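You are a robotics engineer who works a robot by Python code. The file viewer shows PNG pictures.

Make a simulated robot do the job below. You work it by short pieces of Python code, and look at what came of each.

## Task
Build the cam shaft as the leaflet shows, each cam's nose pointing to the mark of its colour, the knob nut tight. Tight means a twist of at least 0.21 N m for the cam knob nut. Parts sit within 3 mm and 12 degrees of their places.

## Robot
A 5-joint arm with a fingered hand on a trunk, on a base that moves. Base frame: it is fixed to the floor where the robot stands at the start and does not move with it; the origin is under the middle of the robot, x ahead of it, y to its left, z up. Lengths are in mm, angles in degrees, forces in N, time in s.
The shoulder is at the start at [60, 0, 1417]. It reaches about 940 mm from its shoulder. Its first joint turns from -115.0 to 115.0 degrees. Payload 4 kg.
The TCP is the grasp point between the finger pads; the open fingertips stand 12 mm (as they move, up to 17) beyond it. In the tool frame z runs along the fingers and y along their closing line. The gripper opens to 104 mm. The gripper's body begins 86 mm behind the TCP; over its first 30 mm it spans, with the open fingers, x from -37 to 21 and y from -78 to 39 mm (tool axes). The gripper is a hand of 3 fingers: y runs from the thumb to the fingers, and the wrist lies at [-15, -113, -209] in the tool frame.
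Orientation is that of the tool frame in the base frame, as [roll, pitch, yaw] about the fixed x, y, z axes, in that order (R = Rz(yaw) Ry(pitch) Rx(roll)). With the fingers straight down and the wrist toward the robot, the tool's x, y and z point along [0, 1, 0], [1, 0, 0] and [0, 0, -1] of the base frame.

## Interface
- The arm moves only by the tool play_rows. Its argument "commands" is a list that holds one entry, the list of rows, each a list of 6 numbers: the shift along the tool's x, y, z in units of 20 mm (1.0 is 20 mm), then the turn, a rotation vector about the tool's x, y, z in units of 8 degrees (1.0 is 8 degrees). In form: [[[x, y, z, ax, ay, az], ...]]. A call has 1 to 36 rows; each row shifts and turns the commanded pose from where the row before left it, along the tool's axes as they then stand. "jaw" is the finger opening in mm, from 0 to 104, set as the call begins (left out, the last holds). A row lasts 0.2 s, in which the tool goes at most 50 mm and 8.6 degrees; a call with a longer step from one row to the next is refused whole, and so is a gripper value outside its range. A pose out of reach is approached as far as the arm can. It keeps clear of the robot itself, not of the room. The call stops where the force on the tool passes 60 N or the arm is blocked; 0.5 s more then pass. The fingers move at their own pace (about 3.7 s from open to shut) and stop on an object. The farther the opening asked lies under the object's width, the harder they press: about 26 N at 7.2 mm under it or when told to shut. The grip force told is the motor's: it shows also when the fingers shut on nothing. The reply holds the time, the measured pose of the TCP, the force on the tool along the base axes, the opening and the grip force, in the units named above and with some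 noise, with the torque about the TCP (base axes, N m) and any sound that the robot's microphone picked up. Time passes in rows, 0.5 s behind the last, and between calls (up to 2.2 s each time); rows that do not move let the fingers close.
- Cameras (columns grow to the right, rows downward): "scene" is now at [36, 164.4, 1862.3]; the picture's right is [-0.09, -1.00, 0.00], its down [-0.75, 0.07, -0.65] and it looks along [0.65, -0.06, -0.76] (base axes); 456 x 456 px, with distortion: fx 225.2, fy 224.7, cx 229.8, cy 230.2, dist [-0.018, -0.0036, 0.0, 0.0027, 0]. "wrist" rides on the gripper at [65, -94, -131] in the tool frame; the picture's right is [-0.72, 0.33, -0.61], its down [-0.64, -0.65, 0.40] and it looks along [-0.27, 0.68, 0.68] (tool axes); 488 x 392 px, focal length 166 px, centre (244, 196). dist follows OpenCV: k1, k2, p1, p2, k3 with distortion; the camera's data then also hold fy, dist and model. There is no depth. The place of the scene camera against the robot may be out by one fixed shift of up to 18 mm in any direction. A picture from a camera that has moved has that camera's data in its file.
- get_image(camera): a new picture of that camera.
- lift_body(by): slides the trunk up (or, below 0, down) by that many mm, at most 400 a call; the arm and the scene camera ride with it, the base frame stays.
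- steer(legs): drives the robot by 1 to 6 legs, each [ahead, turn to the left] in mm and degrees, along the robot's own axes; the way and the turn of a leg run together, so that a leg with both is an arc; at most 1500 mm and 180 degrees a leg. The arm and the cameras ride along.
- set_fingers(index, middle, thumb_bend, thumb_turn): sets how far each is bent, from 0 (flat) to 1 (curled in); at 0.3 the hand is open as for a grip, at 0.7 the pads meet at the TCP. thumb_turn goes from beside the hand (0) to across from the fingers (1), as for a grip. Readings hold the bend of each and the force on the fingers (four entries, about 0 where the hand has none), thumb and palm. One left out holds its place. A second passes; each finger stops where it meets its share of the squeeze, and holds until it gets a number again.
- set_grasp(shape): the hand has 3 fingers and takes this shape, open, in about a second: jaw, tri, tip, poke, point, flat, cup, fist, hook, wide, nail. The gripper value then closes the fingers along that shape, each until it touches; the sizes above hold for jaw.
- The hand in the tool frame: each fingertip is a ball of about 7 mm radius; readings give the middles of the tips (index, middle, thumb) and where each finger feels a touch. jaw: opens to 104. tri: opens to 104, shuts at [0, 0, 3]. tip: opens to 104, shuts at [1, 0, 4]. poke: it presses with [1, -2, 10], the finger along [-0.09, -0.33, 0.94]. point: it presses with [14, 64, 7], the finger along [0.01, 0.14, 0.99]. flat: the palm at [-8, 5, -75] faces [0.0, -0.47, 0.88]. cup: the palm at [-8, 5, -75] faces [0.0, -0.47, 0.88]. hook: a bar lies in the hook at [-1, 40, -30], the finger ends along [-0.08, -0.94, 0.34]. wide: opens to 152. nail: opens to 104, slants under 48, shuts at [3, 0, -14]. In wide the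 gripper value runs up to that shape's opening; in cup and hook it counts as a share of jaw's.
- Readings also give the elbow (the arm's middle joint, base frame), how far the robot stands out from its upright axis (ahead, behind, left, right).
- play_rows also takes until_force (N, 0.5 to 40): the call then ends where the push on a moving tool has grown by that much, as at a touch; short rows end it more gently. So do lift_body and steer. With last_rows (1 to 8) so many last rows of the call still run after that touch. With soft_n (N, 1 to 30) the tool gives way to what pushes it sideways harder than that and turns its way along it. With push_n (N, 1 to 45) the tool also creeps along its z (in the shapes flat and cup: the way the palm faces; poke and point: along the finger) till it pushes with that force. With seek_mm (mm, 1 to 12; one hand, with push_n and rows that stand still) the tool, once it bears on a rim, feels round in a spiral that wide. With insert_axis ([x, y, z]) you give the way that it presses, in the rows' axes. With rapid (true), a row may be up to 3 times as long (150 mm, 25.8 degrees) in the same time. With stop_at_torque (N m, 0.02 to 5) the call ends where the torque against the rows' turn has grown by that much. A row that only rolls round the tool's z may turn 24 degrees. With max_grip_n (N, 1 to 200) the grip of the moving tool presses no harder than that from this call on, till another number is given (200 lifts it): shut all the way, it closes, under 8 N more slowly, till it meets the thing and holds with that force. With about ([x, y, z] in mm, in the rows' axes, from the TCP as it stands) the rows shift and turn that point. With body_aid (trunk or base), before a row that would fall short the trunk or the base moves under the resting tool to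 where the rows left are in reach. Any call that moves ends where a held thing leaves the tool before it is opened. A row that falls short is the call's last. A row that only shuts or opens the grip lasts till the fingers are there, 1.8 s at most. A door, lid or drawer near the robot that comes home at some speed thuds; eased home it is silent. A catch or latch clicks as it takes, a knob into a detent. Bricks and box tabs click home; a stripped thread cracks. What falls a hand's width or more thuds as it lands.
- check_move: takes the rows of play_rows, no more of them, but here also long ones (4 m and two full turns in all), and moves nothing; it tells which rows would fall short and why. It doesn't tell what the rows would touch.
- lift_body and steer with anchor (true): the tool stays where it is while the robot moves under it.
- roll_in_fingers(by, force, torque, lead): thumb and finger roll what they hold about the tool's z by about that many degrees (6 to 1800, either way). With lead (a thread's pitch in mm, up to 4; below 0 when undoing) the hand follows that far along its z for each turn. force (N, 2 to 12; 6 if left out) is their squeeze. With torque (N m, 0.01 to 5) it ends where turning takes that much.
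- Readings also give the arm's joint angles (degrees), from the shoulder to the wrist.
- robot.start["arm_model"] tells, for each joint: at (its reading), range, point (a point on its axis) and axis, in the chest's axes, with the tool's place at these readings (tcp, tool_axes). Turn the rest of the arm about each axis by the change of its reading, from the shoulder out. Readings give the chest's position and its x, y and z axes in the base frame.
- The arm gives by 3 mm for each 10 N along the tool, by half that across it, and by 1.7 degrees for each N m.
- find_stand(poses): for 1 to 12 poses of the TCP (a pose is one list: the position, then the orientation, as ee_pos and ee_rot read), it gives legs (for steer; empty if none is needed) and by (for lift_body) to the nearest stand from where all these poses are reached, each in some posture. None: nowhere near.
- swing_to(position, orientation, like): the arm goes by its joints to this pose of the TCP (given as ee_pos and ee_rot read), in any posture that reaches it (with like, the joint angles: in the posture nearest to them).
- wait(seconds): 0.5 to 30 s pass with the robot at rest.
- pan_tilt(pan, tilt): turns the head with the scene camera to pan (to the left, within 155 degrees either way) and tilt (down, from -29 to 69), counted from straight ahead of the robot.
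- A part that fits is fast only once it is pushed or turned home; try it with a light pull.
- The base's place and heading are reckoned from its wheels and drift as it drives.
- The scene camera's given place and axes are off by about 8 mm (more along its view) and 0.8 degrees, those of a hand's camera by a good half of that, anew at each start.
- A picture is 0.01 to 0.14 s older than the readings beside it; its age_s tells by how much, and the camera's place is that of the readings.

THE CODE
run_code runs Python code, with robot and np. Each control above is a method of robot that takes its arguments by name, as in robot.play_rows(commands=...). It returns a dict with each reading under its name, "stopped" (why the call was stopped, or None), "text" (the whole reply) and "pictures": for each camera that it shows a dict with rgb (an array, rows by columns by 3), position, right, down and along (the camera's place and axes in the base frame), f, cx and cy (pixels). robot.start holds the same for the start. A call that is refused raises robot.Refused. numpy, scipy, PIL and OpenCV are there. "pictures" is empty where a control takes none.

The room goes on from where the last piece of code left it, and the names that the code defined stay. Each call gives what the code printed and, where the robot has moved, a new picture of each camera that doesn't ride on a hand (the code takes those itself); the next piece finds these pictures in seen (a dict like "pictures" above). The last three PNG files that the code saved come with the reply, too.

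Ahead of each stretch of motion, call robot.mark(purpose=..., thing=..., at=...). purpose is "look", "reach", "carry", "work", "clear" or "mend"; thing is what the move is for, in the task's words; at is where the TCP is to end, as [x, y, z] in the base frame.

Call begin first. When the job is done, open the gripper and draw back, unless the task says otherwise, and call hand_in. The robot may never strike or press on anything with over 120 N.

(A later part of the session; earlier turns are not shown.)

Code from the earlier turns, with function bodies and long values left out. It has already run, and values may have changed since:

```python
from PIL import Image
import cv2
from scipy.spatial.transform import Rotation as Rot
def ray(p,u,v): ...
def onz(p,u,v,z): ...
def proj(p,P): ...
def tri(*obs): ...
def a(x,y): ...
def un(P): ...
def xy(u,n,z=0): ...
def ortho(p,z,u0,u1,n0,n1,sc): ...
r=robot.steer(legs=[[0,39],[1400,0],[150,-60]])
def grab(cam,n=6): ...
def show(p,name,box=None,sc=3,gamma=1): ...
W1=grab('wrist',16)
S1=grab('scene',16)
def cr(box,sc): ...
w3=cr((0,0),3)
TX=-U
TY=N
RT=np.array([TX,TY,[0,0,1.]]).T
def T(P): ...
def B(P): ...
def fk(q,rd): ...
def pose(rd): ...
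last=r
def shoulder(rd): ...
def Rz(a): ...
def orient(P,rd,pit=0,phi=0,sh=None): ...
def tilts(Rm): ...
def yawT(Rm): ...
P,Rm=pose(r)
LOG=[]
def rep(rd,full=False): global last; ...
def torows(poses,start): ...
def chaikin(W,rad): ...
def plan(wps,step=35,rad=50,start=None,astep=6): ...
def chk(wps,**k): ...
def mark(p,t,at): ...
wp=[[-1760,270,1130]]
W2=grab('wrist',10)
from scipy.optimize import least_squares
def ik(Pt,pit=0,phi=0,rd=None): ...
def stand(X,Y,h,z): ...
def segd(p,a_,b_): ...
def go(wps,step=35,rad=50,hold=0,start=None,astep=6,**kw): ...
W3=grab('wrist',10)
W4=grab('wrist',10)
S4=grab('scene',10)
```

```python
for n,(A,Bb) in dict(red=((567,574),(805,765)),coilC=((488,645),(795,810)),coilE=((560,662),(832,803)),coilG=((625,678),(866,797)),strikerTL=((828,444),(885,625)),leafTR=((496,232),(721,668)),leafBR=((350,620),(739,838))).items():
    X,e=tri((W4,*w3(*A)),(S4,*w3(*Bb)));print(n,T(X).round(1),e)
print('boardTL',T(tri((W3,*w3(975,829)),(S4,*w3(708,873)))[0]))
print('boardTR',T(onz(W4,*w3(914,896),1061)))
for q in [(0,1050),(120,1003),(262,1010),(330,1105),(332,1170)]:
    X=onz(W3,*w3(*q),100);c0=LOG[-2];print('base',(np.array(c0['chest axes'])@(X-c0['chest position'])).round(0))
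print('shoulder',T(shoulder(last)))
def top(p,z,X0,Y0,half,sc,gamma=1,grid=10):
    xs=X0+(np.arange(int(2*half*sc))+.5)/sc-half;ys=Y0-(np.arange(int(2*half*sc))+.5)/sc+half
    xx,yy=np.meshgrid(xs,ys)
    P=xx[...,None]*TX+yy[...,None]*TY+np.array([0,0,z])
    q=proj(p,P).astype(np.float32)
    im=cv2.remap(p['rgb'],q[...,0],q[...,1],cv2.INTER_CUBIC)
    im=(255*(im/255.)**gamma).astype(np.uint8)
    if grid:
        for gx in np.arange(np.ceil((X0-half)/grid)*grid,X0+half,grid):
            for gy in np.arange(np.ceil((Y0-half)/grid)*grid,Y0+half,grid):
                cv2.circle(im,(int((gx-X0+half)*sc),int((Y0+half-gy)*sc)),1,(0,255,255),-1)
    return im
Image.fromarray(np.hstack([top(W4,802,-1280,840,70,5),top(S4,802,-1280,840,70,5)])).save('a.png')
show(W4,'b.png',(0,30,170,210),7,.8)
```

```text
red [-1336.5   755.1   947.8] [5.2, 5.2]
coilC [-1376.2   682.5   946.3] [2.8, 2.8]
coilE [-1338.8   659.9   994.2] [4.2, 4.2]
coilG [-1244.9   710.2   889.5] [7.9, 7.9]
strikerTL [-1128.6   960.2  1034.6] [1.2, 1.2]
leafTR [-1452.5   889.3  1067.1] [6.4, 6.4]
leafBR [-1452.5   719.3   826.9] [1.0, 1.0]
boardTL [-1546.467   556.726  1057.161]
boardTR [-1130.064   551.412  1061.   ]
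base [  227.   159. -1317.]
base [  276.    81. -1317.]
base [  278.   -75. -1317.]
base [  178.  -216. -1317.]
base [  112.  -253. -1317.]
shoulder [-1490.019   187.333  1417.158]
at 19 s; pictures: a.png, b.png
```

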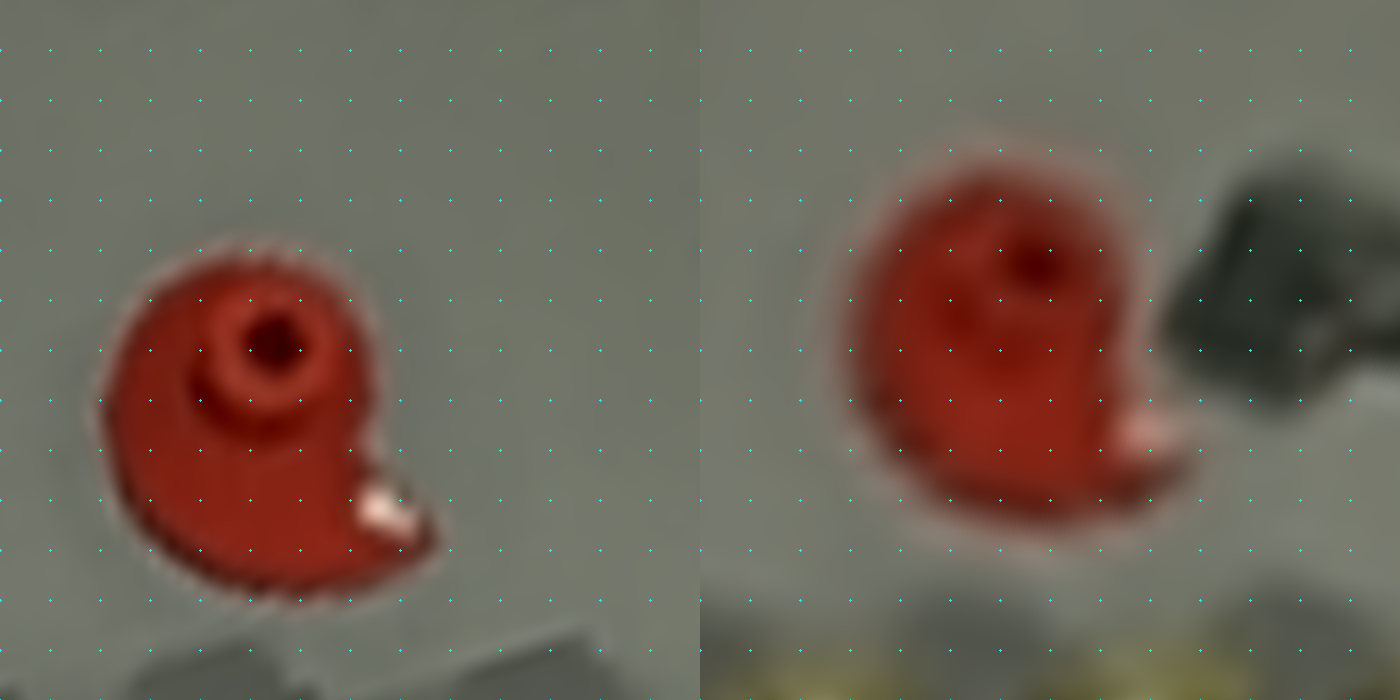

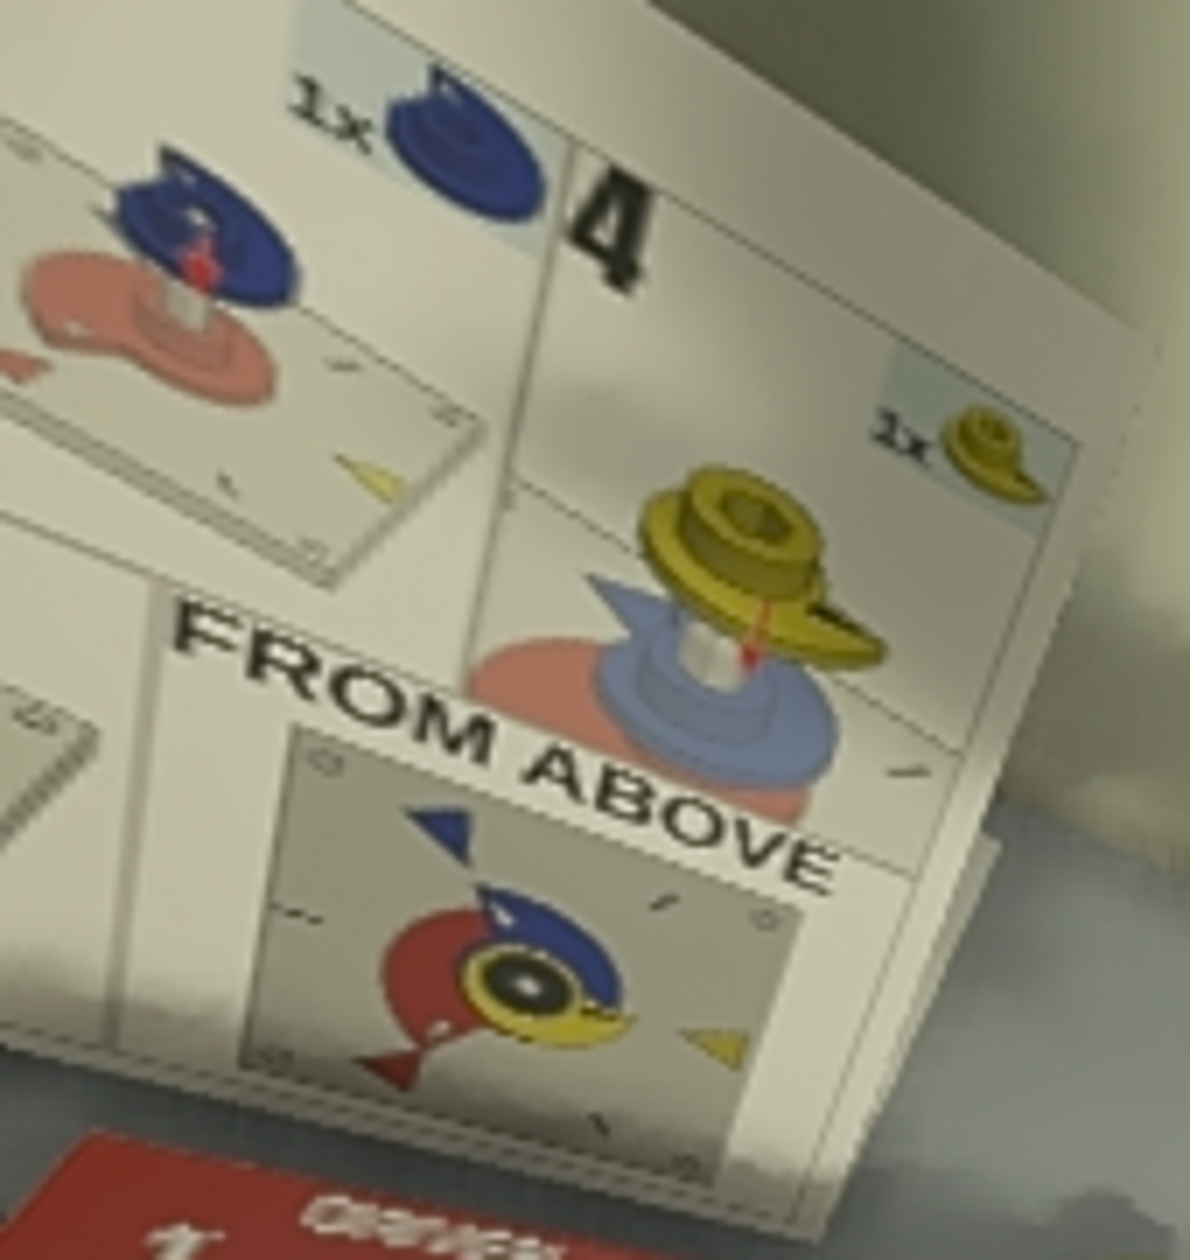

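```python
def snap(n=8):
    p=grab('wrist',n);p['rd']=LOG[-1];return p
mark('reach','red cam',[-1298,834,815])
rep(robot.set_grasp(shape='tip'))
go([[-1303,780,1125],[-1298,830,1060]],jaw=52)
W5=snap()
rep(robot.lift_body(by=-130),True)
W6=snap();S6=grab('scene')
show(W5,'a.png',None,3);show(W6,'b.png',None,3)
```

```text
t 19.7 T [-1329.9   609.4  1134.5] yaw 67.2 tilt [-0.1 -0. ] F [ 0.5 -0.7 -0.4] M [ 0.01 -0.01  0.  ] w 94.0 ff 0.1 q [15.1, 33.5, 0.0, 133.0, 0.0, -23.7, 0.1] stop None
t 22.6 T [-1297.    831.1  1059.6] yaw 71.8 tilt [0.3 0.2] F [-0.6 -0.7 -0.4] M [-0.03  0.03 -0.02] w 50.5 ff 0.2 q [10.4, 63.7, 0.0, 80.5, 0.0, -1.0, 0.3] stop None
t 24.8 T [-1297.6   829.5   930.5] yaw 71.8 tilt [0.  0.2] F [ 0.  -0.1 -0.4] M [-0.03  0.01 -0.04] w 50.5 ff 0.2 q [10.3, 63.6, 0.0, 80.8, 0.0, -1.4, 0.4] stop None
time: 24.8
ee_pos: [1540.0, -13.2, 930.5]
ee_rot: [-180.0, -0.2, 13.9]
force: [-0.1, 0.1, -0.4]
ft_torque: [0.03, 0.01, -0.04]
grip_width: 50.5
finger_force: 0.2
shape: tip
bend: [0.5, 0.93, 0.51, 1.0]
finger forces: [0.1, 0.0, 0.1, 0.0, 0.1, 0.0]
fingertips: [[0.3, 32.8, 4.3], [-9.0, -3.7, -46.9], [-0.2, -34.3, 2.8]]
joint angles: [10.3, 63.6, 0.0, 80.8, 0.0, -1.4, 0.4]
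elbow: [1440.4, 322.7, 1404.3]
trunk travel left (down, up): [-800.0, 190.0]
robot x, y, heading: [1335.3, 687.7, -65.4]
stands out: [777.0, 286.0, 326.0, 326.0]
chest position: [1336.9, 688.1, 1287.9]
chest axes: [[0.4147, -0.91, 0.0], [0.91, 0.4147, 0.0], [0.0, -0.0001, 1.0]]
head pan, tilt: [-5.1, 49.2]
at 25 s; pictures: scene, a.png, b.png
```

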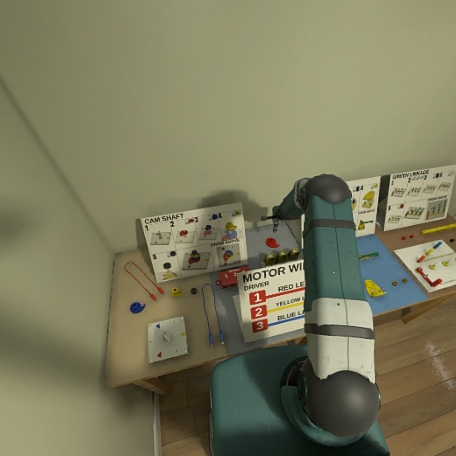

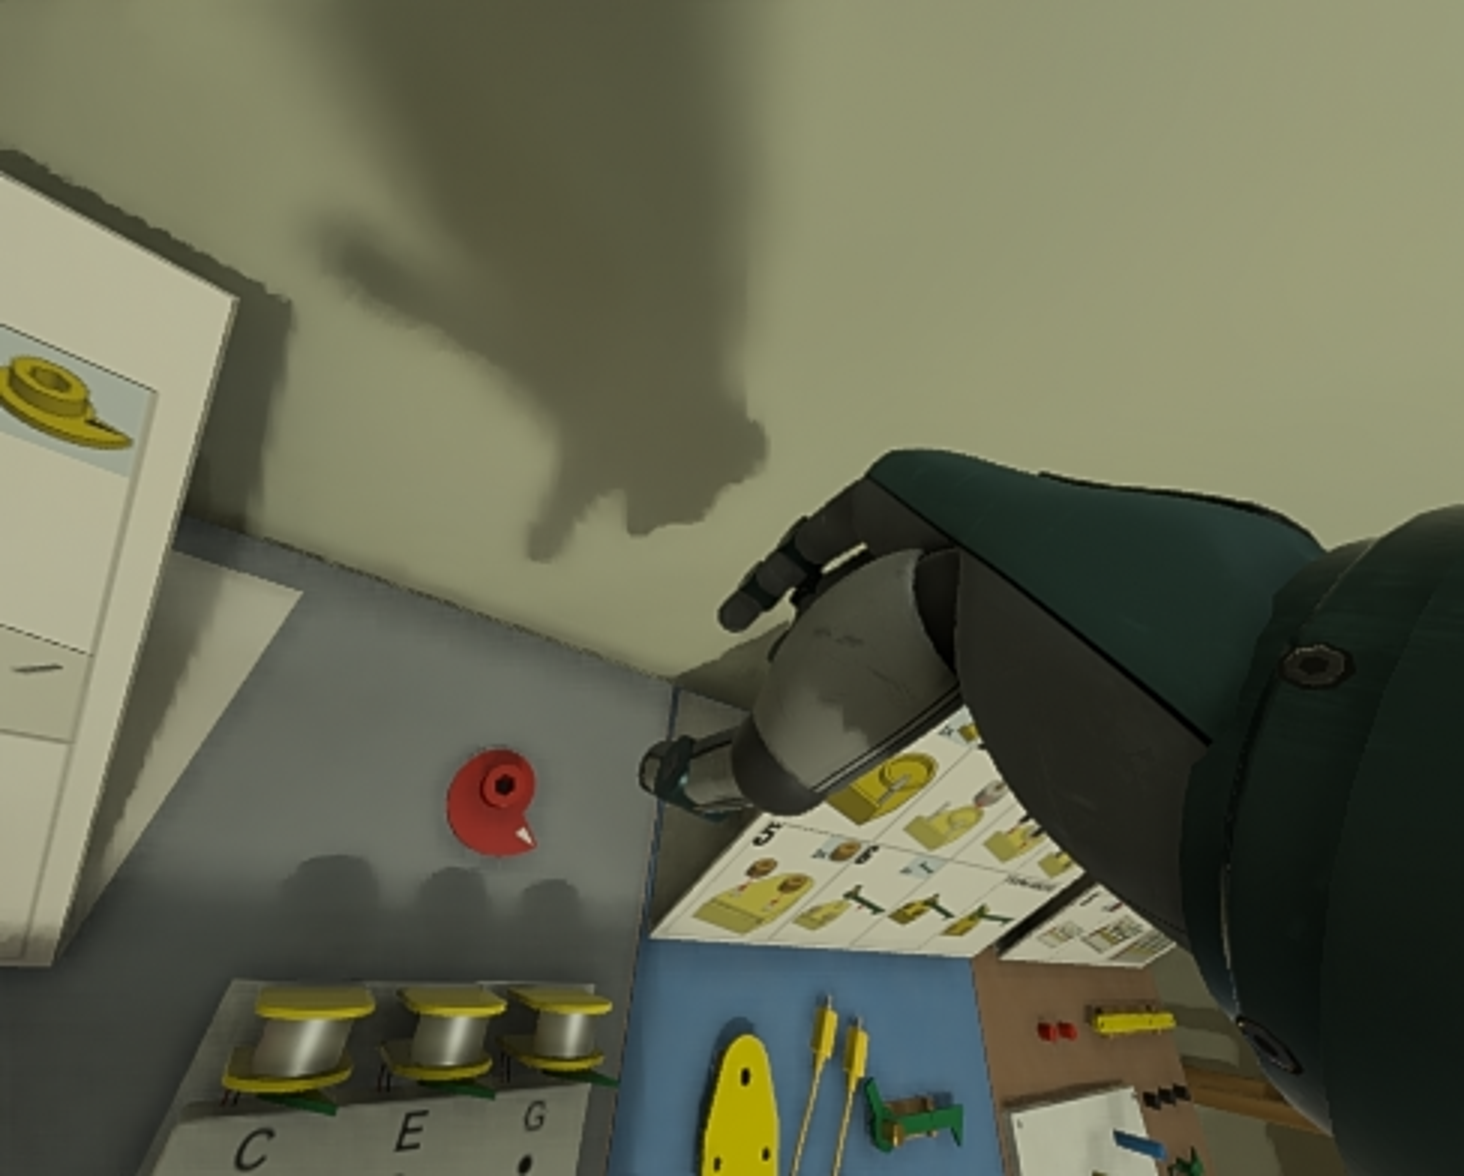

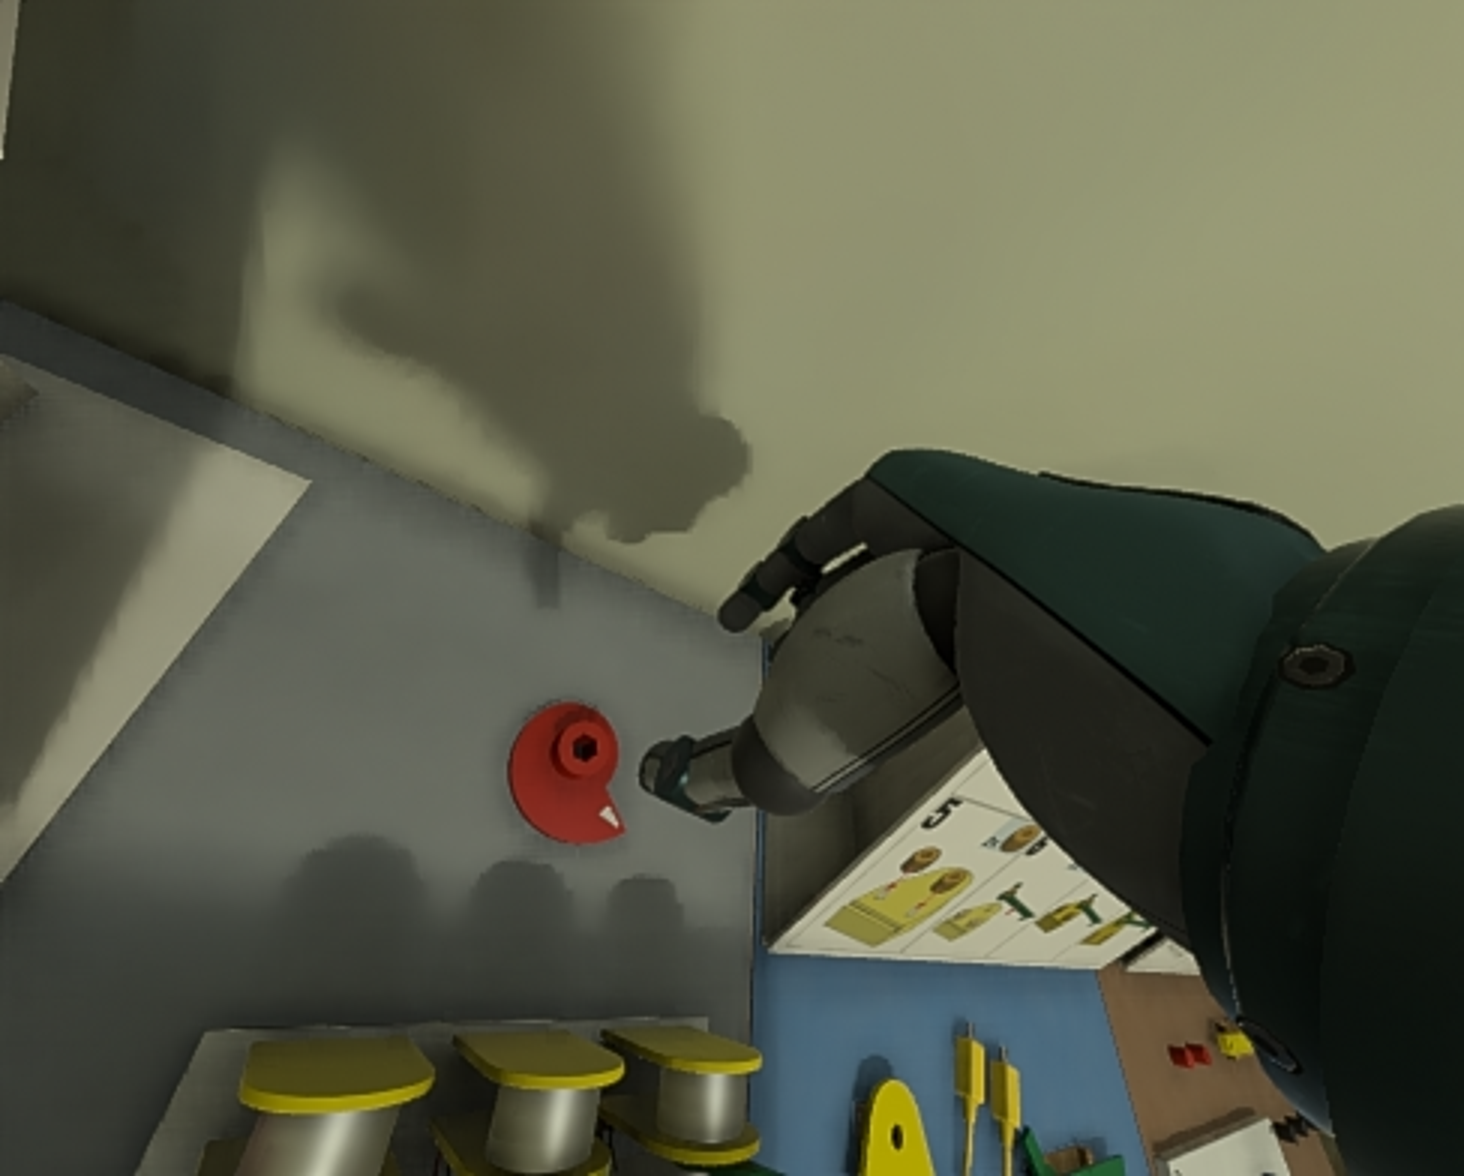

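```python
W1['rd']={k:v for k,v in r.items() if k!='pictures'};W2['rd']=LOG[0];W3['rd']=LOG[1];W4['rd']=LOG[2]
for p in (W1,W2,W3,W4,W5,W6):
    P,Rm=pose(p['rd']);print(Rm.T@(p['position']-P),Rm.T@p['right'],Rm.T@p['down'],Rm.T@p['along'])
def overlay(p,box,sc,pts=(),circs=(),gamma=.7,lines=()):
    im=(255*(p['rgb']/255.)**gamma).astype(np.uint8)[box[1]:box[3],box[0]:box[2]]
    im=cv2.resize(im,None,fx=sc,fy=sc,interpolation=cv2.INTER_CUBIC)
    f=lambda P:((proj(p,P)-box[:2]+.5)*sc-.5)
    for P in pts:cv2.circle(im,tuple(int(round(v)) for v in f(P)),2,(0,255,255),-1)
    for P,rad in circs:
        d=P-p['position'];d/=np.linalg.norm(d);e1=np.cross(d,[0,0,1.]);e1/=np.linalg.norm(e1);e2=np.cross(d,e1)
        for t in np.linspace(0,6.28,40):cv2.circle(im,tuple(int(round(v)) for v in f(P+rad*(e1*np.cos(t)+e2*np.sin(t)))),1,(0,255,0),-1)
    for L in lines:
        cv2.polylines(im,[np.round(f(np.array(L))*16).astype(np.int32)],False,(0,255,0),1,cv2.LINE_AA,4)
    return im
def tips(p):
    P,Rm=pose(p['rd']);return [P+Rm@np.array(t) for t in p['rd']['fingertips']]
Image.fromarray(np.hstack([overlay(p,(190,170,280,305),6,circs=[(t,7) for t in tips(p)],gamma=.55) for p in (W1,W4,W6)])).save('a.png')
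for n,L in dict(hub=((567,574),(505,785),(585,747)),nose=((592,615),(537,847),(626,831))).items():
    X,e=tri(*[(p,*w3(*l)) for p,l in zip((W4,W5,W6),L)]);print(n,T(X),e)
Image.fromarray(np.hstack([top(p,802,-1295,825,50,5) for p in (W4,W5,W6)])).save('b.png')
```

```text
[  65.257  -94.612 -132.024] [-0.718  0.328 -0.614] [-0.642 -0.653  0.403] [-0.269  0.683  0.679]
[  66.121  -93.056 -129.473] [-0.719  0.324 -0.615] [-0.64  -0.653  0.406] [-0.27   0.685  0.677]
[  66.025  -93.908 -131.815] [-0.72   0.326 -0.613] [-0.64  -0.652  0.406] [-0.268  0.684  0.678]
[  64.818  -94.234 -133.265] [-0.72   0.326 -0.613] [-0.641 -0.652  0.406] [-0.268  0.685  0.677]
[  65.668  -96.011 -130.571] [-0.719  0.325 -0.615] [-0.641 -0.652  0.405] [-0.269  0.685  0.677]
[  65.645  -93.992 -130.772] [-0.72   0.325 -0.613] [-0.64  -0.653  0.405] [-0.269  0.684  0.678]
hub [-1302.802   827.747   823.466] [0.6, 0.6, 0.7]
nose [-1266.789   797.073   812.832] [1.1, 0.9, 1.1]
at 25 s; pictures: a.png, b.png
```

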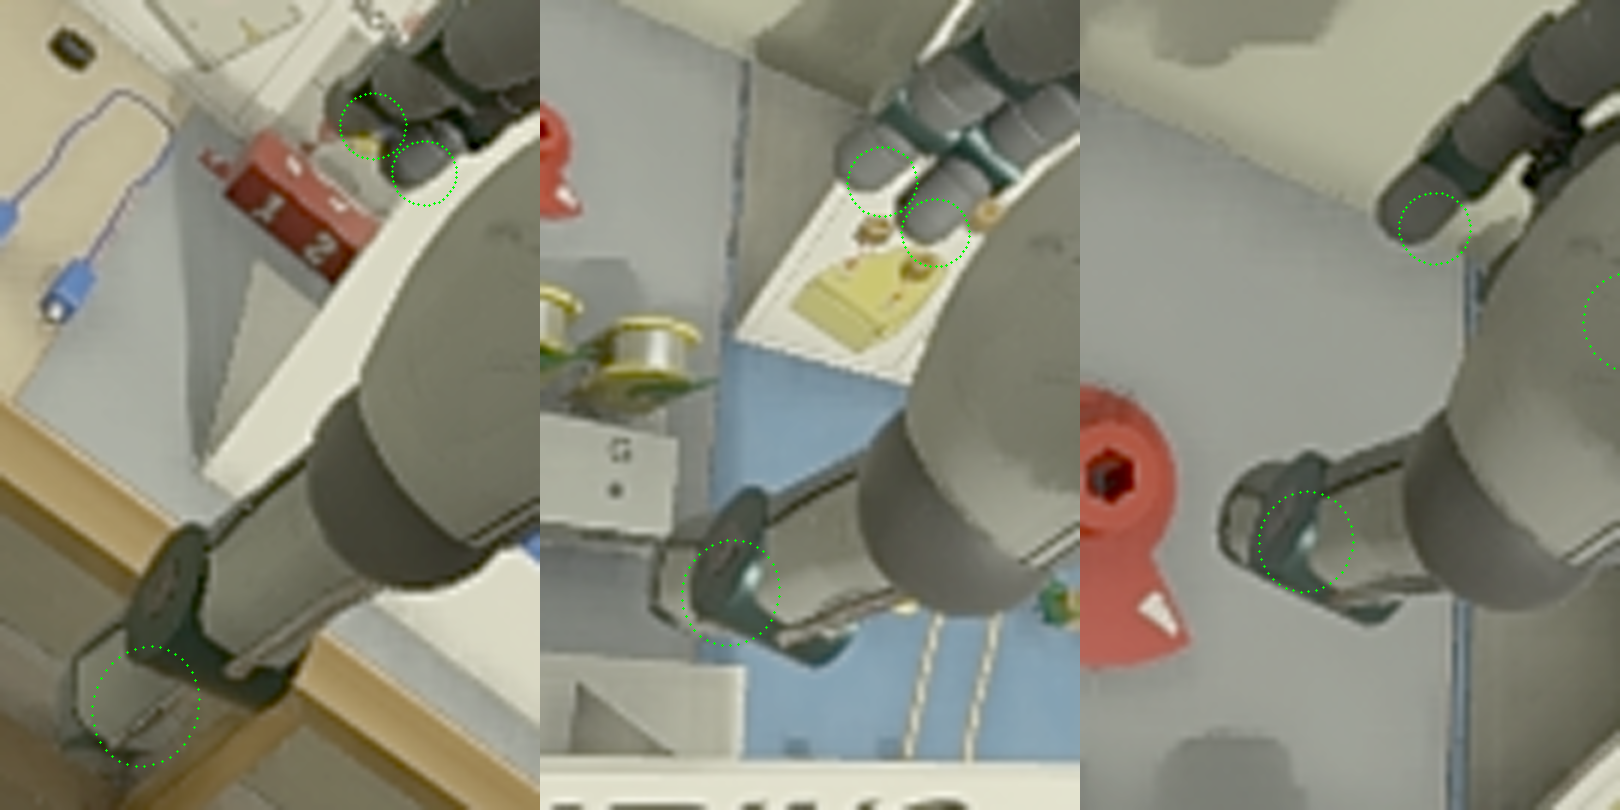

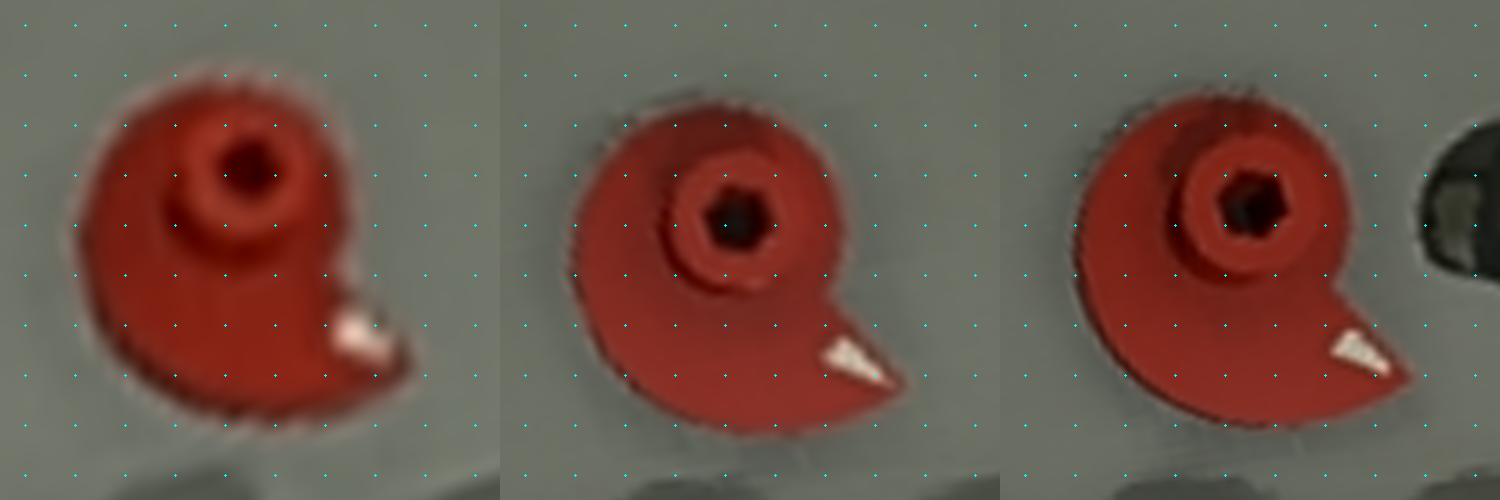

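```python
ps=[robot.get_image(camera='wrist')['pictures']['wrist'] for i in range(6)]
print(np.array([p['position'] for p in ps]),np.array([p['along'] for p in ps]))
Ws=dict(W1=W1,W2=W2,W3=W3,W4=W4,W5=W5,W6=W6)
F={'c1':dict(W1=(272,420),W2=(428,511),W3=(441,616)),
'c2':dict(W1=(450,557),W2=(546,633),W3=(527,753)),
'c3':dict(W1=(534.5,517.5),W2=(630,581),W3=(640,674)),
'c4':dict(W1=(411,417),W2=(541,485),W3=(573,566)),
'nut':dict(W1=(606,535),W2=(697.5,591),W3=(721.5,676)),
'leafTL':dict(W1=(674,294),W2=(799,350),W3=(895,417)),
'leafBL':dict(W1=(530,442),W2=(645,494),W3=(695,550)),
'mwBR':dict(W1=(1026,1008)),
'tcorner':dict(W2=(233,381),W3=(292,485)),
'hub':dict(W4=(567,574),W5=(505,785),W6=(585,747)),
'nose':dict(W4=(592,615),W5=(537,847),W6=(626,831)),
'strBL':dict(W4=(668,679),W5=(651,936),W6=(769,950)),
'strBR':dict(W5=(974,957),W6=(1096,968)),
'leafTR':dict(W4=(496,232),W5=(240,298)),
'leafBR':dict(W4=(350,621),W5=(52,966)),
'foot':dict(W5=(304,592),W6=(313,483)),
'G':dict(W4=(608,755),W5=(524,1163)),
'yhole':dict(W5=(745,1076),W6=(897,1136)),
'red1':dict(W4=(956,795),W5=(1048,1031),W6=(1180,1055)),
'red2':dict(W4=(972,798),W5=(1067,1031),W6=(1199,1054)),
'blockL':dict(W4=(436,650),W5=(234,980),W6=(206,1031)),
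}
tiles=[]
for k,v in F.items():
    for n,q in v.items():
        u_,v_=w3(*q);pt=cv2.getRectSubPix(Ws[n]['rgb'],(15,15),(u_,v_));pt=(255*(pt/255.)**.7).astype(np.uint8)
        pt=cv2.resize(pt,(150,150),interpolation=cv2.INTER_CUBIC);cv2.circle(pt,(75,75),2,(0,255,255),-1);cv2.putText(pt,k+n,(2,12),0,.45,(0,0,255));tiles.append(pt)
while len(tiles)%9:tiles.append(tiles[0]*0)
Image.fromarray(np.vstack([np.hstack(tiles[i:i+9]) for i in range(0,len(tiles),9)])).save('a.png')
```

```text
[[1580.7   93.7 1061.5]
 [1580.7   93.7 1061.5]
 [1580.7   93.7 1061.5]
 [1580.7   93.7 1061.5]
 [1580.7   93.7 1061.5]
 [1580.7   93.7 1061.5]] [[-0.094 -0.728 -0.679]
 [-0.094 -0.728 -0.679]
 [-0.094 -0.728 -0.679]
 [-0.094 -0.728 -0.679]
 [-0.094 -0.728 -0.679]
 [-0.094 -0.728 -0.679]]
at 25 s; pictures: a.png
```

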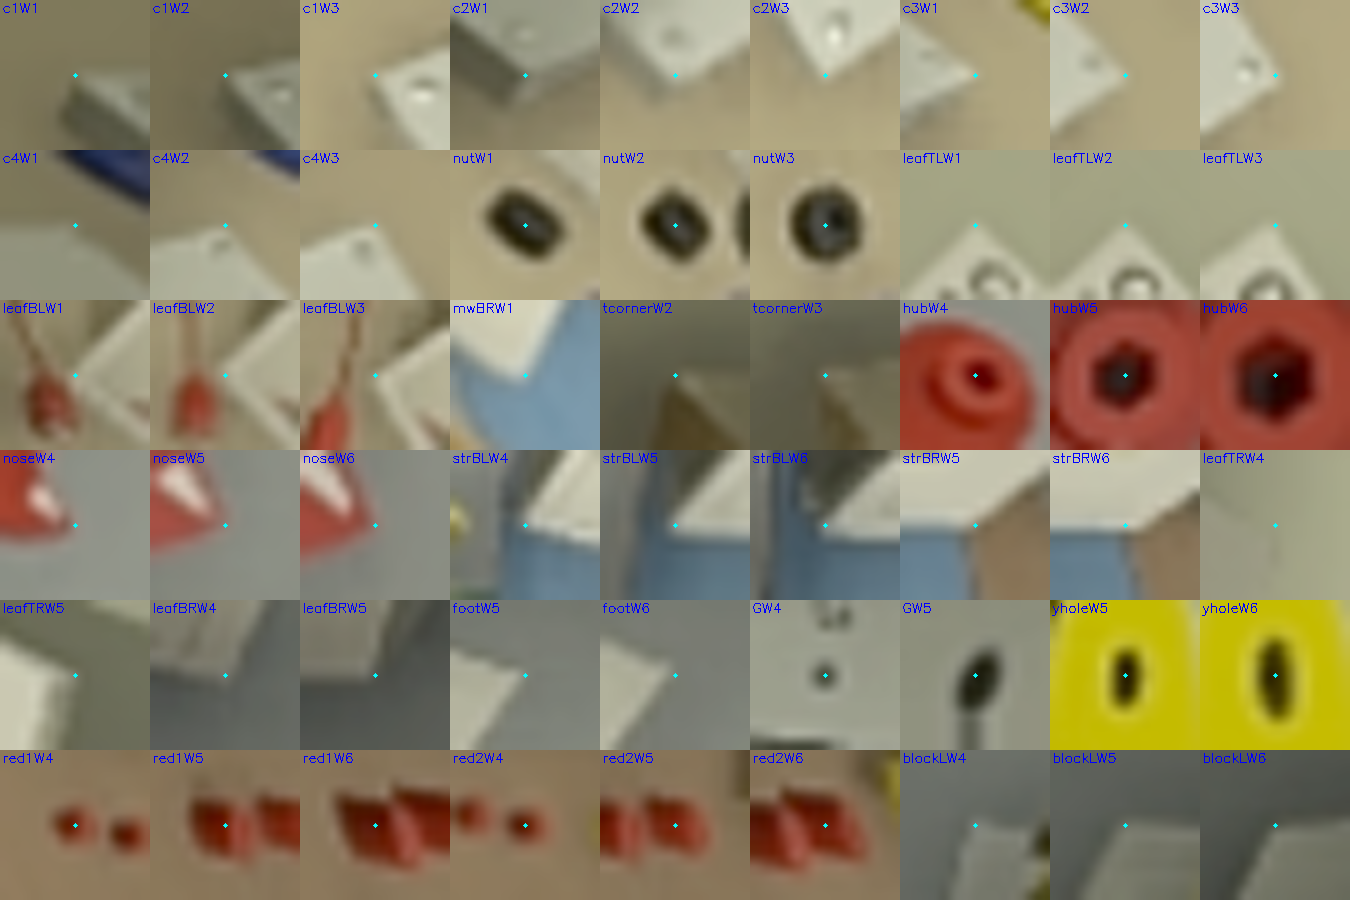

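```python
CP0=np.array([65.4,-94.2,-131.2])
CR0=np.array([[-.7195,.3257,-.6137],[-.6407,-.6525,.405],[-.2688,.6843,.6777]]).T
u_,_,v_=np.linalg.svd(CR0);CR0=u_@v_
def toolpose(p):
    P,Rm=pose(p['rd']);Rc=np.array([p['right'],p['down'],p['along']]).T@CR0.T
    R_=Rot.from_matrix([Rm,Rc]).mean().as_matrix()
    return .6*P+.4*(p['position']-Rc@CP0),R_
CAL=np.zeros(6)
def cam(p,cal=None,d=np.zeros(6),tp=None):
    cal=CAL if cal is None else cal
    P,Rm=tp or p.get('tp') or toolpose(p)
    P=P+d[:3];Rm=Rot.from_rotvec(d[3:],degrees=True).as_matrix()@Rm
    Rc=Rm@Rot.from_rotvec(cal[3:],degrees=True).as_matrix()@CR0
    return dict(rgb=p['rgb'],position=P+Rm@(CP0+cal[:3]),right=Rc[:,0],down=Rc[:,1],along=Rc[:,2],f=166.,cx=243.5,cy=195.5,rd=p['rd'],tp=(P,Rm))
for p in Ws.values():p['tp']=toolpose(p)
for k in('mwBR','strBR','leafTR','tcorner'):F.pop(k,None)
F['c2']['W1']=(451,559);F['hub']['W4']=(568.5,574);F['G']['W5']=(525,1164)
OBS=[(k,n,np.array(w3(*q)),.5) for k,v in F.items() for n,q in v.items()]
t6=cr((190,170),6)
TOOLOBS=[(W4['rd']['fingertips'][0],t6(870-540,157),1.5),(W4['rd']['fingertips'][1],t6(932-540,210),1.5),(W6['rd']['fingertips'][0],t6(1413-1080,210),1.5),(W1['rd']['fingertips'][1],t6(420,157),1.5),(W1['rd']['fingertips'][2],t6(118,700),2.5),(W4['rd']['fingertips'][2],t6(703-540,580),2.5),(W6['rd']['fingertips'][2],t6(1270-1080,518),2.5)]
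def ba(usetool=True,verbose=True):
    keys=sorted({o[0] for o in OBS});vs=sorted({o[1] for o in OBS})
    X0=[tri(*[(cam(Ws[n]),*q) for k2,n,q,_ in OBS if k2==k])[0] for k in keys]
    def f(x):
        cal=x[:6];D=x[6:6+6*len(vs)].reshape(-1,6);X=x[6+6*len(vs):].reshape(-1,3)
        cs={n:cam(Ws[n],cal,D[i]) for i,n in enumerate(vs)}
        e=[(proj(cs[n],X[keys.index(k)])-q)/sg for k,n,q,sg in OBS]
        if usetool:
            ct=cam(W6,cal,tp=(np.zeros(3),np.eye(3)));e+=[(proj(ct,t)-q)/sg for t,q,sg in TOOLOBS]
        return np.r_[np.ravel(e),cal/[3.5,3.5,3.5,.4,.4,.4],(D/[.6,.6,.6,.08,.08,.08]).ravel()]
    o=least_squares(f,np.r_[CAL,np.zeros(6*len(vs)),np.ravel(X0)],loss='soft_l1',f_scale=2)
    sd=np.sqrt(np.diag(np.linalg.inv(o.jac.T@o.jac)))
    print('cal',o.x[:6],'sd',sd[:6],'cost',o.cost,len(o.fun)-len(o.x))
    X={k:T(x) for k,x in zip(keys,o.x[6+6*len(vs):].reshape(-1,3))}
    if verbose:
        for k in keys:print(k,X[k].round(1))
    return o.x[:6],X,dict(zip(vs,o.x[6:6+6*len(vs)].reshape(-1,6)))
ba(False,False);CAL,PX,DV=ba()
Image.fromarray(np.hstack([top(cam(Ws[n],d=DV[n]),PX['hub'][2],-1295,825,50,5) for n in ('W4','W5','W6')])).save('b.png')
Image.fromarray(np.hstack([overlay(cam(p),(190,170,280,305),6,circs=[(t,7) for t in tips(p)],gamma=.55) for p in (W1,W4,W6)])).save('a.png')
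```

```text
cal [ 0.062 -0.01  -0.184 -0.049  0.071 -0.047] sd [3.378 2.655 3.232 0.209 0.256 0.257] cost 5.9432495303261925 43
cal [-5.027  0.722  1.42  -0.027  0.045 -0.037] sd [1.25  1.379 1.878 0.207 0.253 0.238] cost 8.57700187533234 57
G [-1228.5   653.7   830.9]
blockL [-1384.7   720.8   801.3]
c1 [-1896.9   404.6   813.5]
c2 [-1759.    407.3   810.9]
c3 [-1760.4   543.7   812.5]
c4 [-1896.7   541.2   814.9]
foot [-1451.1   919.    796.1]
hub [-1294.9   828.1   817.7]
leafBL [-1856.5   719.8   807.4]
leafBR [-1447.6   724.3   806.4]
leafTL [-1857.9   868.9  1063.1]
nose [-1259.2   796.8   807. ]
nut [-1705.2   642.    807.2]
red1 [-603.6  696.4  803.3]
red2 [-562.6  696.6  806.9]
strBL [-1157.9   753.1   803.2]
yhole [-1070.5   677.3   812.7]
at 25 s; pictures: b.png, a.png
```

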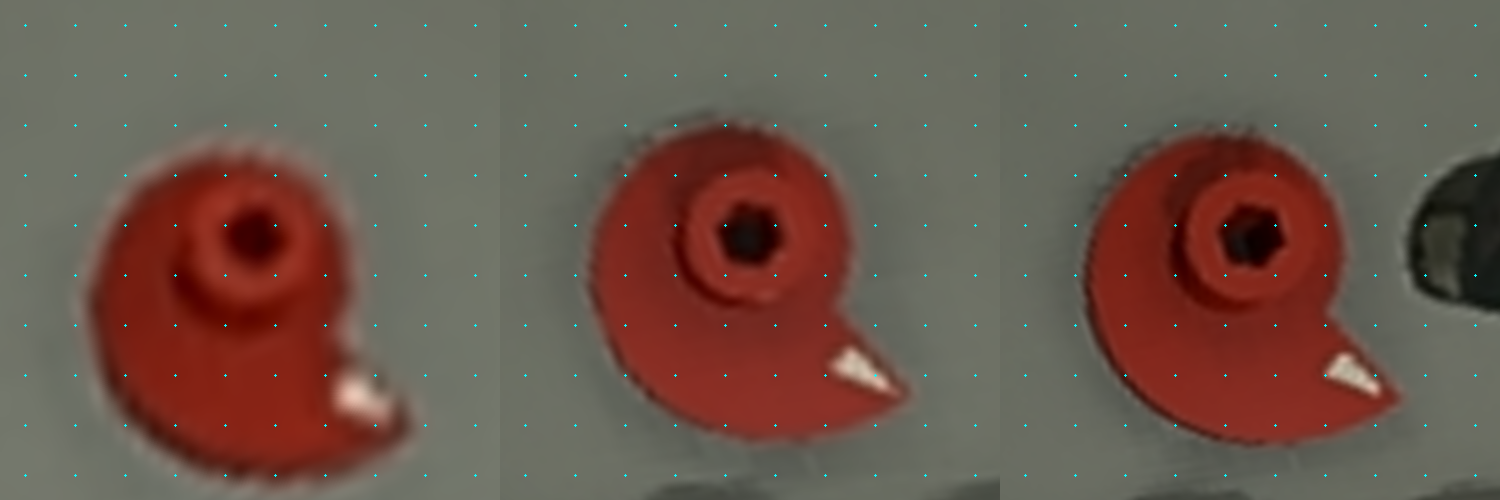

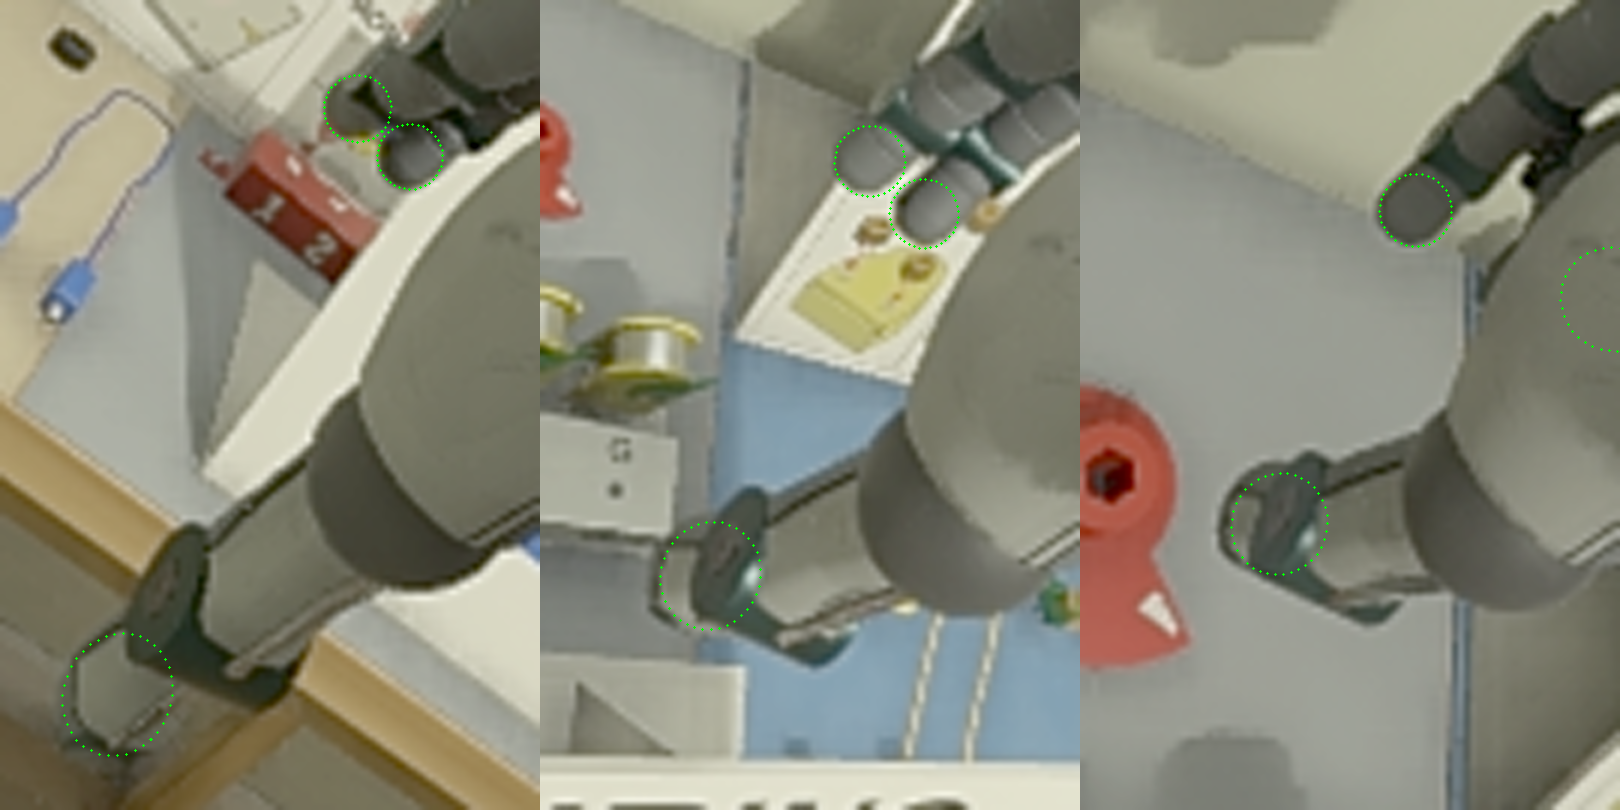

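```python
def snap(name,n=8):
    p=grab('wrist',n);p['rd']=LOG[-1];p['tp']=toolpose(p);Ws[name]=p;return cam(p)
CMD=None
def go(wps,step=35,rad=50,hold=0,start=None,astep=6,**kw):
    global CMD
    st=start or CMD or pose(last)
    rows=plan(wps,step,rad,st,astep)+[[0.]*6]*hold
    t=robot.check_move(commands=[rows])['text']
    if 'would fall short' in t: raise Exception(t)
    rd=rep(robot.play_rows(commands=[rows],**kw))
    e=np.r_[wps[-1],[0]*(5-len(wps[-1]))]
    CMD=None if rd['stopped'] else (B(e[:3]),orient(B(e[:3]),rd,e[3],e[4]))
    return rd
st=cam(W6,d=DV['W6'])['tp']
go([[-1294.9,828.1,840]],step=25,start=st,jaw=36)
c7=snap('W7');print(T(c7['tp'][0]),last['fingertips'])
Image.fromarray(np.hstack([top(c7,817.7,-1295,825,50,7),top(c7,807,-1295,825,50,7)])).save('a.png')
show(c7,'b.png',(150,170,330,320),6,.7)
```

```text
t 26.3 T [-1293.6   828.5   838.7] yaw 71.8 tilt [-0.1 -0. ] F [ 0.3  0.1 -0.4] M [-0.02  0.04 -0.02] w 33.9 ff 0.0 q [10.6, 76.7, 0.0, 71.4, 0.0, -5.1, 0.1] stop None
[-1294.205   828.347   838.896] [[0.2, 25.6, 3.7], [-9.0, -3.7, -46.9], [0.0, -25.9, 3.1]]
at 26 s; pictures: scene, a.png, b.png
```

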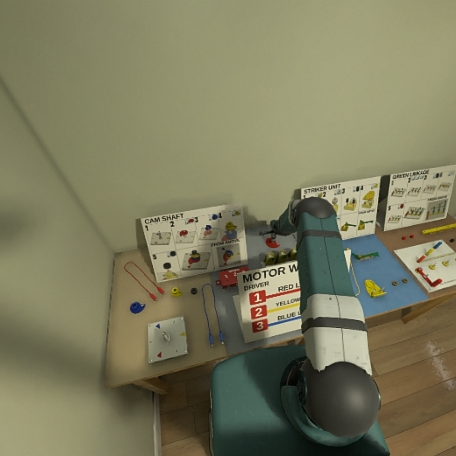

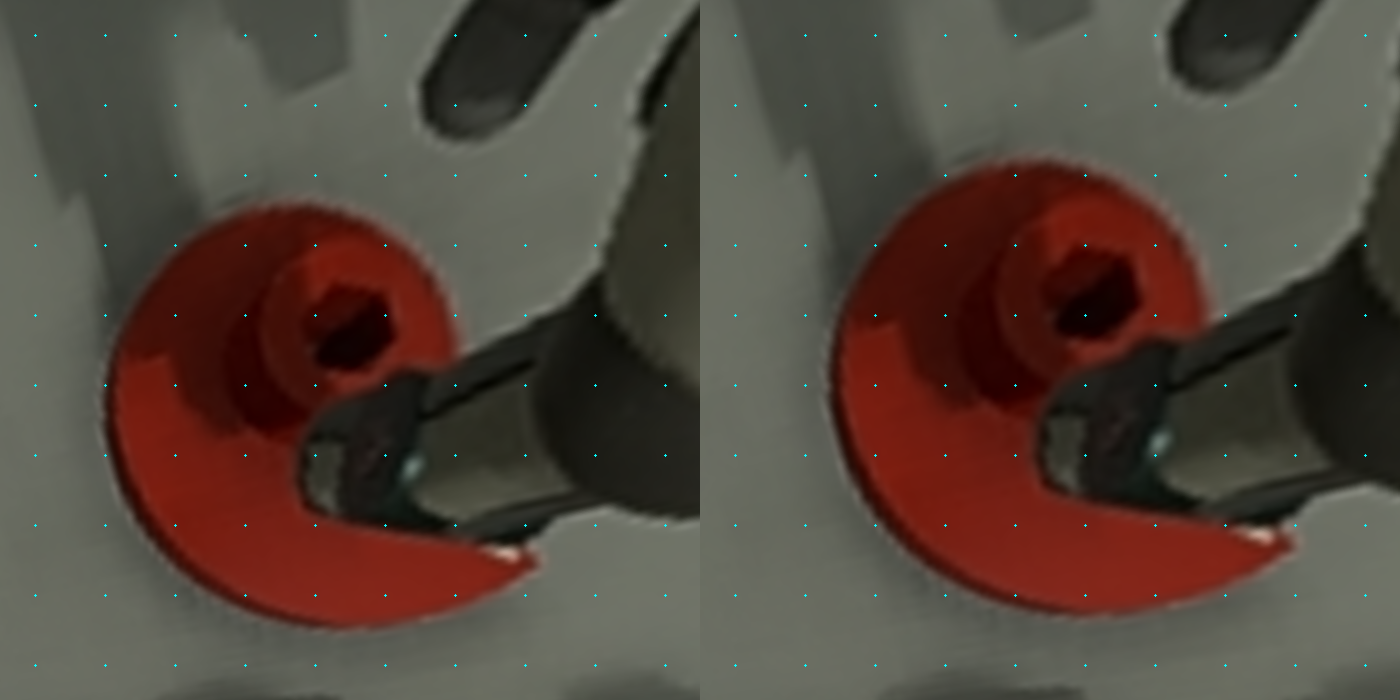

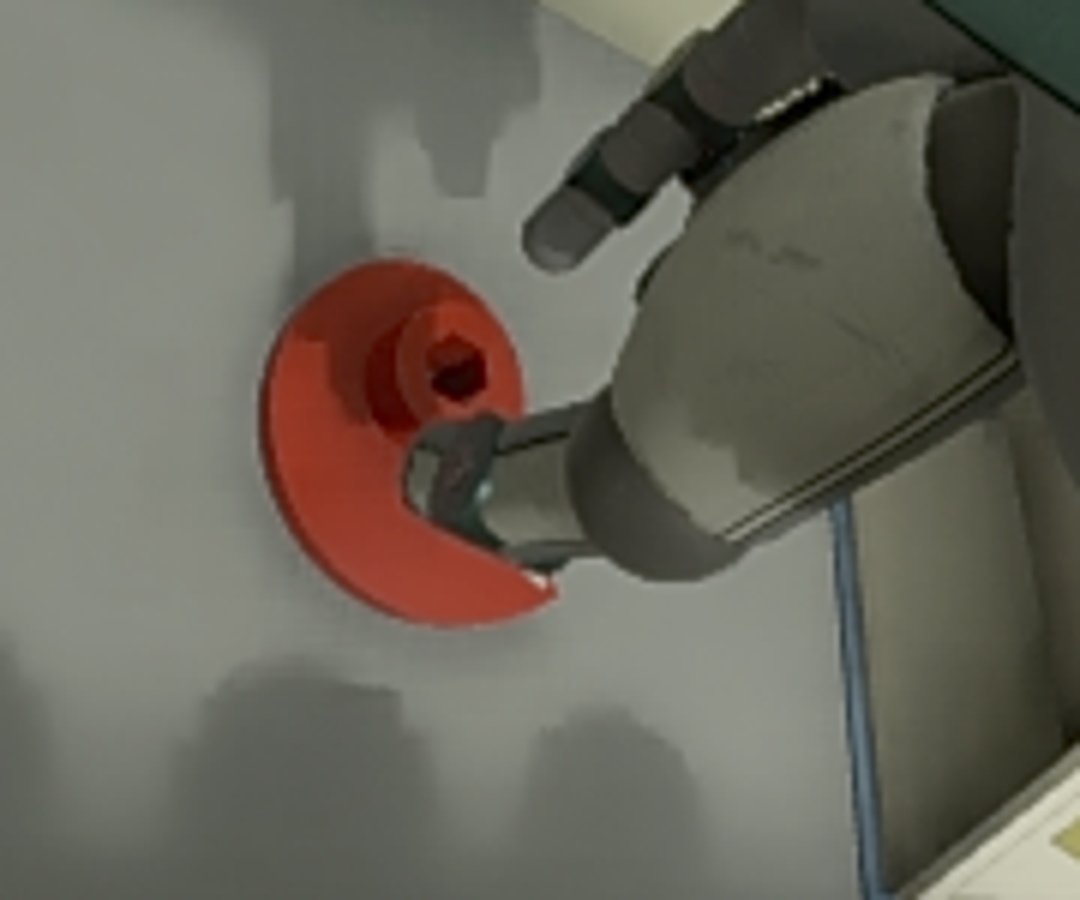

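```python
b6=cr((150,170),6)
OBS+=[('hub','W7',np.array(b6(457,367)),.4),('nose','W7',np.array(b6(558,592)),.5)]
go([[-1295.6,828.0,813]],step=3,until_force=2)
print(last['text'])
c8=snap('W8');print(T(c8['tp'][0]))
Image.fromarray(np.hstack([top(c8,817.7,-1295,825,50,7),top(c8,807,-1295,825,50,7)])).save('a.png')
show(c8,'b.png',(150,170,330,320),6,.7)
```

```text
t 28.9 T [-1294.9   830.6   817.8] yaw 71.9 tilt [ 0.1 -0.1] F [0.2 0.8 0.3] M [-0.03  0.01 -0.03] w 34.4 ff 0.0 q [10.5, 80.2, 0.0, 68.2, 0.0, -5.3, -0.1] stop stopped in row 10: the force on the tool changed by as much as was asked; the commanded pose now lies on the row's line, as far along as the tool got
  > stopped in row 10: the force on the tool changed by as much as was asked; the commanded pose now lies on the row's line, as far along as the tool got
time: 28.9
ee_pos: [1538.3, -15.5, 817.8]
ee_rot: [-179.9, 0.1, 14.0]
force: [0.3, -0.8, 0.3]
ft_torque: [0.03, 0.01, -0.03]
grip_width: 34.4
finger_force: 0.0
shape: tip
bend: [0.56, 0.93, 0.56, 1.0]
finger forces: [0.0, 0.0, 0.1, 0.1, 0.4, 0.0]
fingertips: [[0.2, 25.6, 3.7], [-9.0, -3.7, -46.9], [0.0, -25.9, 3.1]]
joint angles: [10.5, 80.2, 0.0, 68.2, 0.0, -5.3, -0.1]
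elbow: [1444.2, 299.6, 1308.8]
joints allow a turn about the tool's z of: [0.0, 0.0]
trunk travel left (down, up): [-801.0, 189.0]
robot x, y, heading: [1335.3, 687.7, -65.4]
stands out: [773.0, 286.0, 326.0, 326.0]
chest position: [1336.9, 688.3, 1287.9]
chest axes: [[0.4147, -0.91, 0.0001], [0.91, 0.4147, 0.0], [0.0, 0.0001, 1.0]]
head pan, tilt: [-5.1, 49.2]
stopped in row 10: the force on the tool changed by as much as was asked; the commanded pose now lies on the row's line, as far along as the tool got
[-1294.826   829.998   817.448]
at 29 s; pictures: scene, a.png, b.png
```

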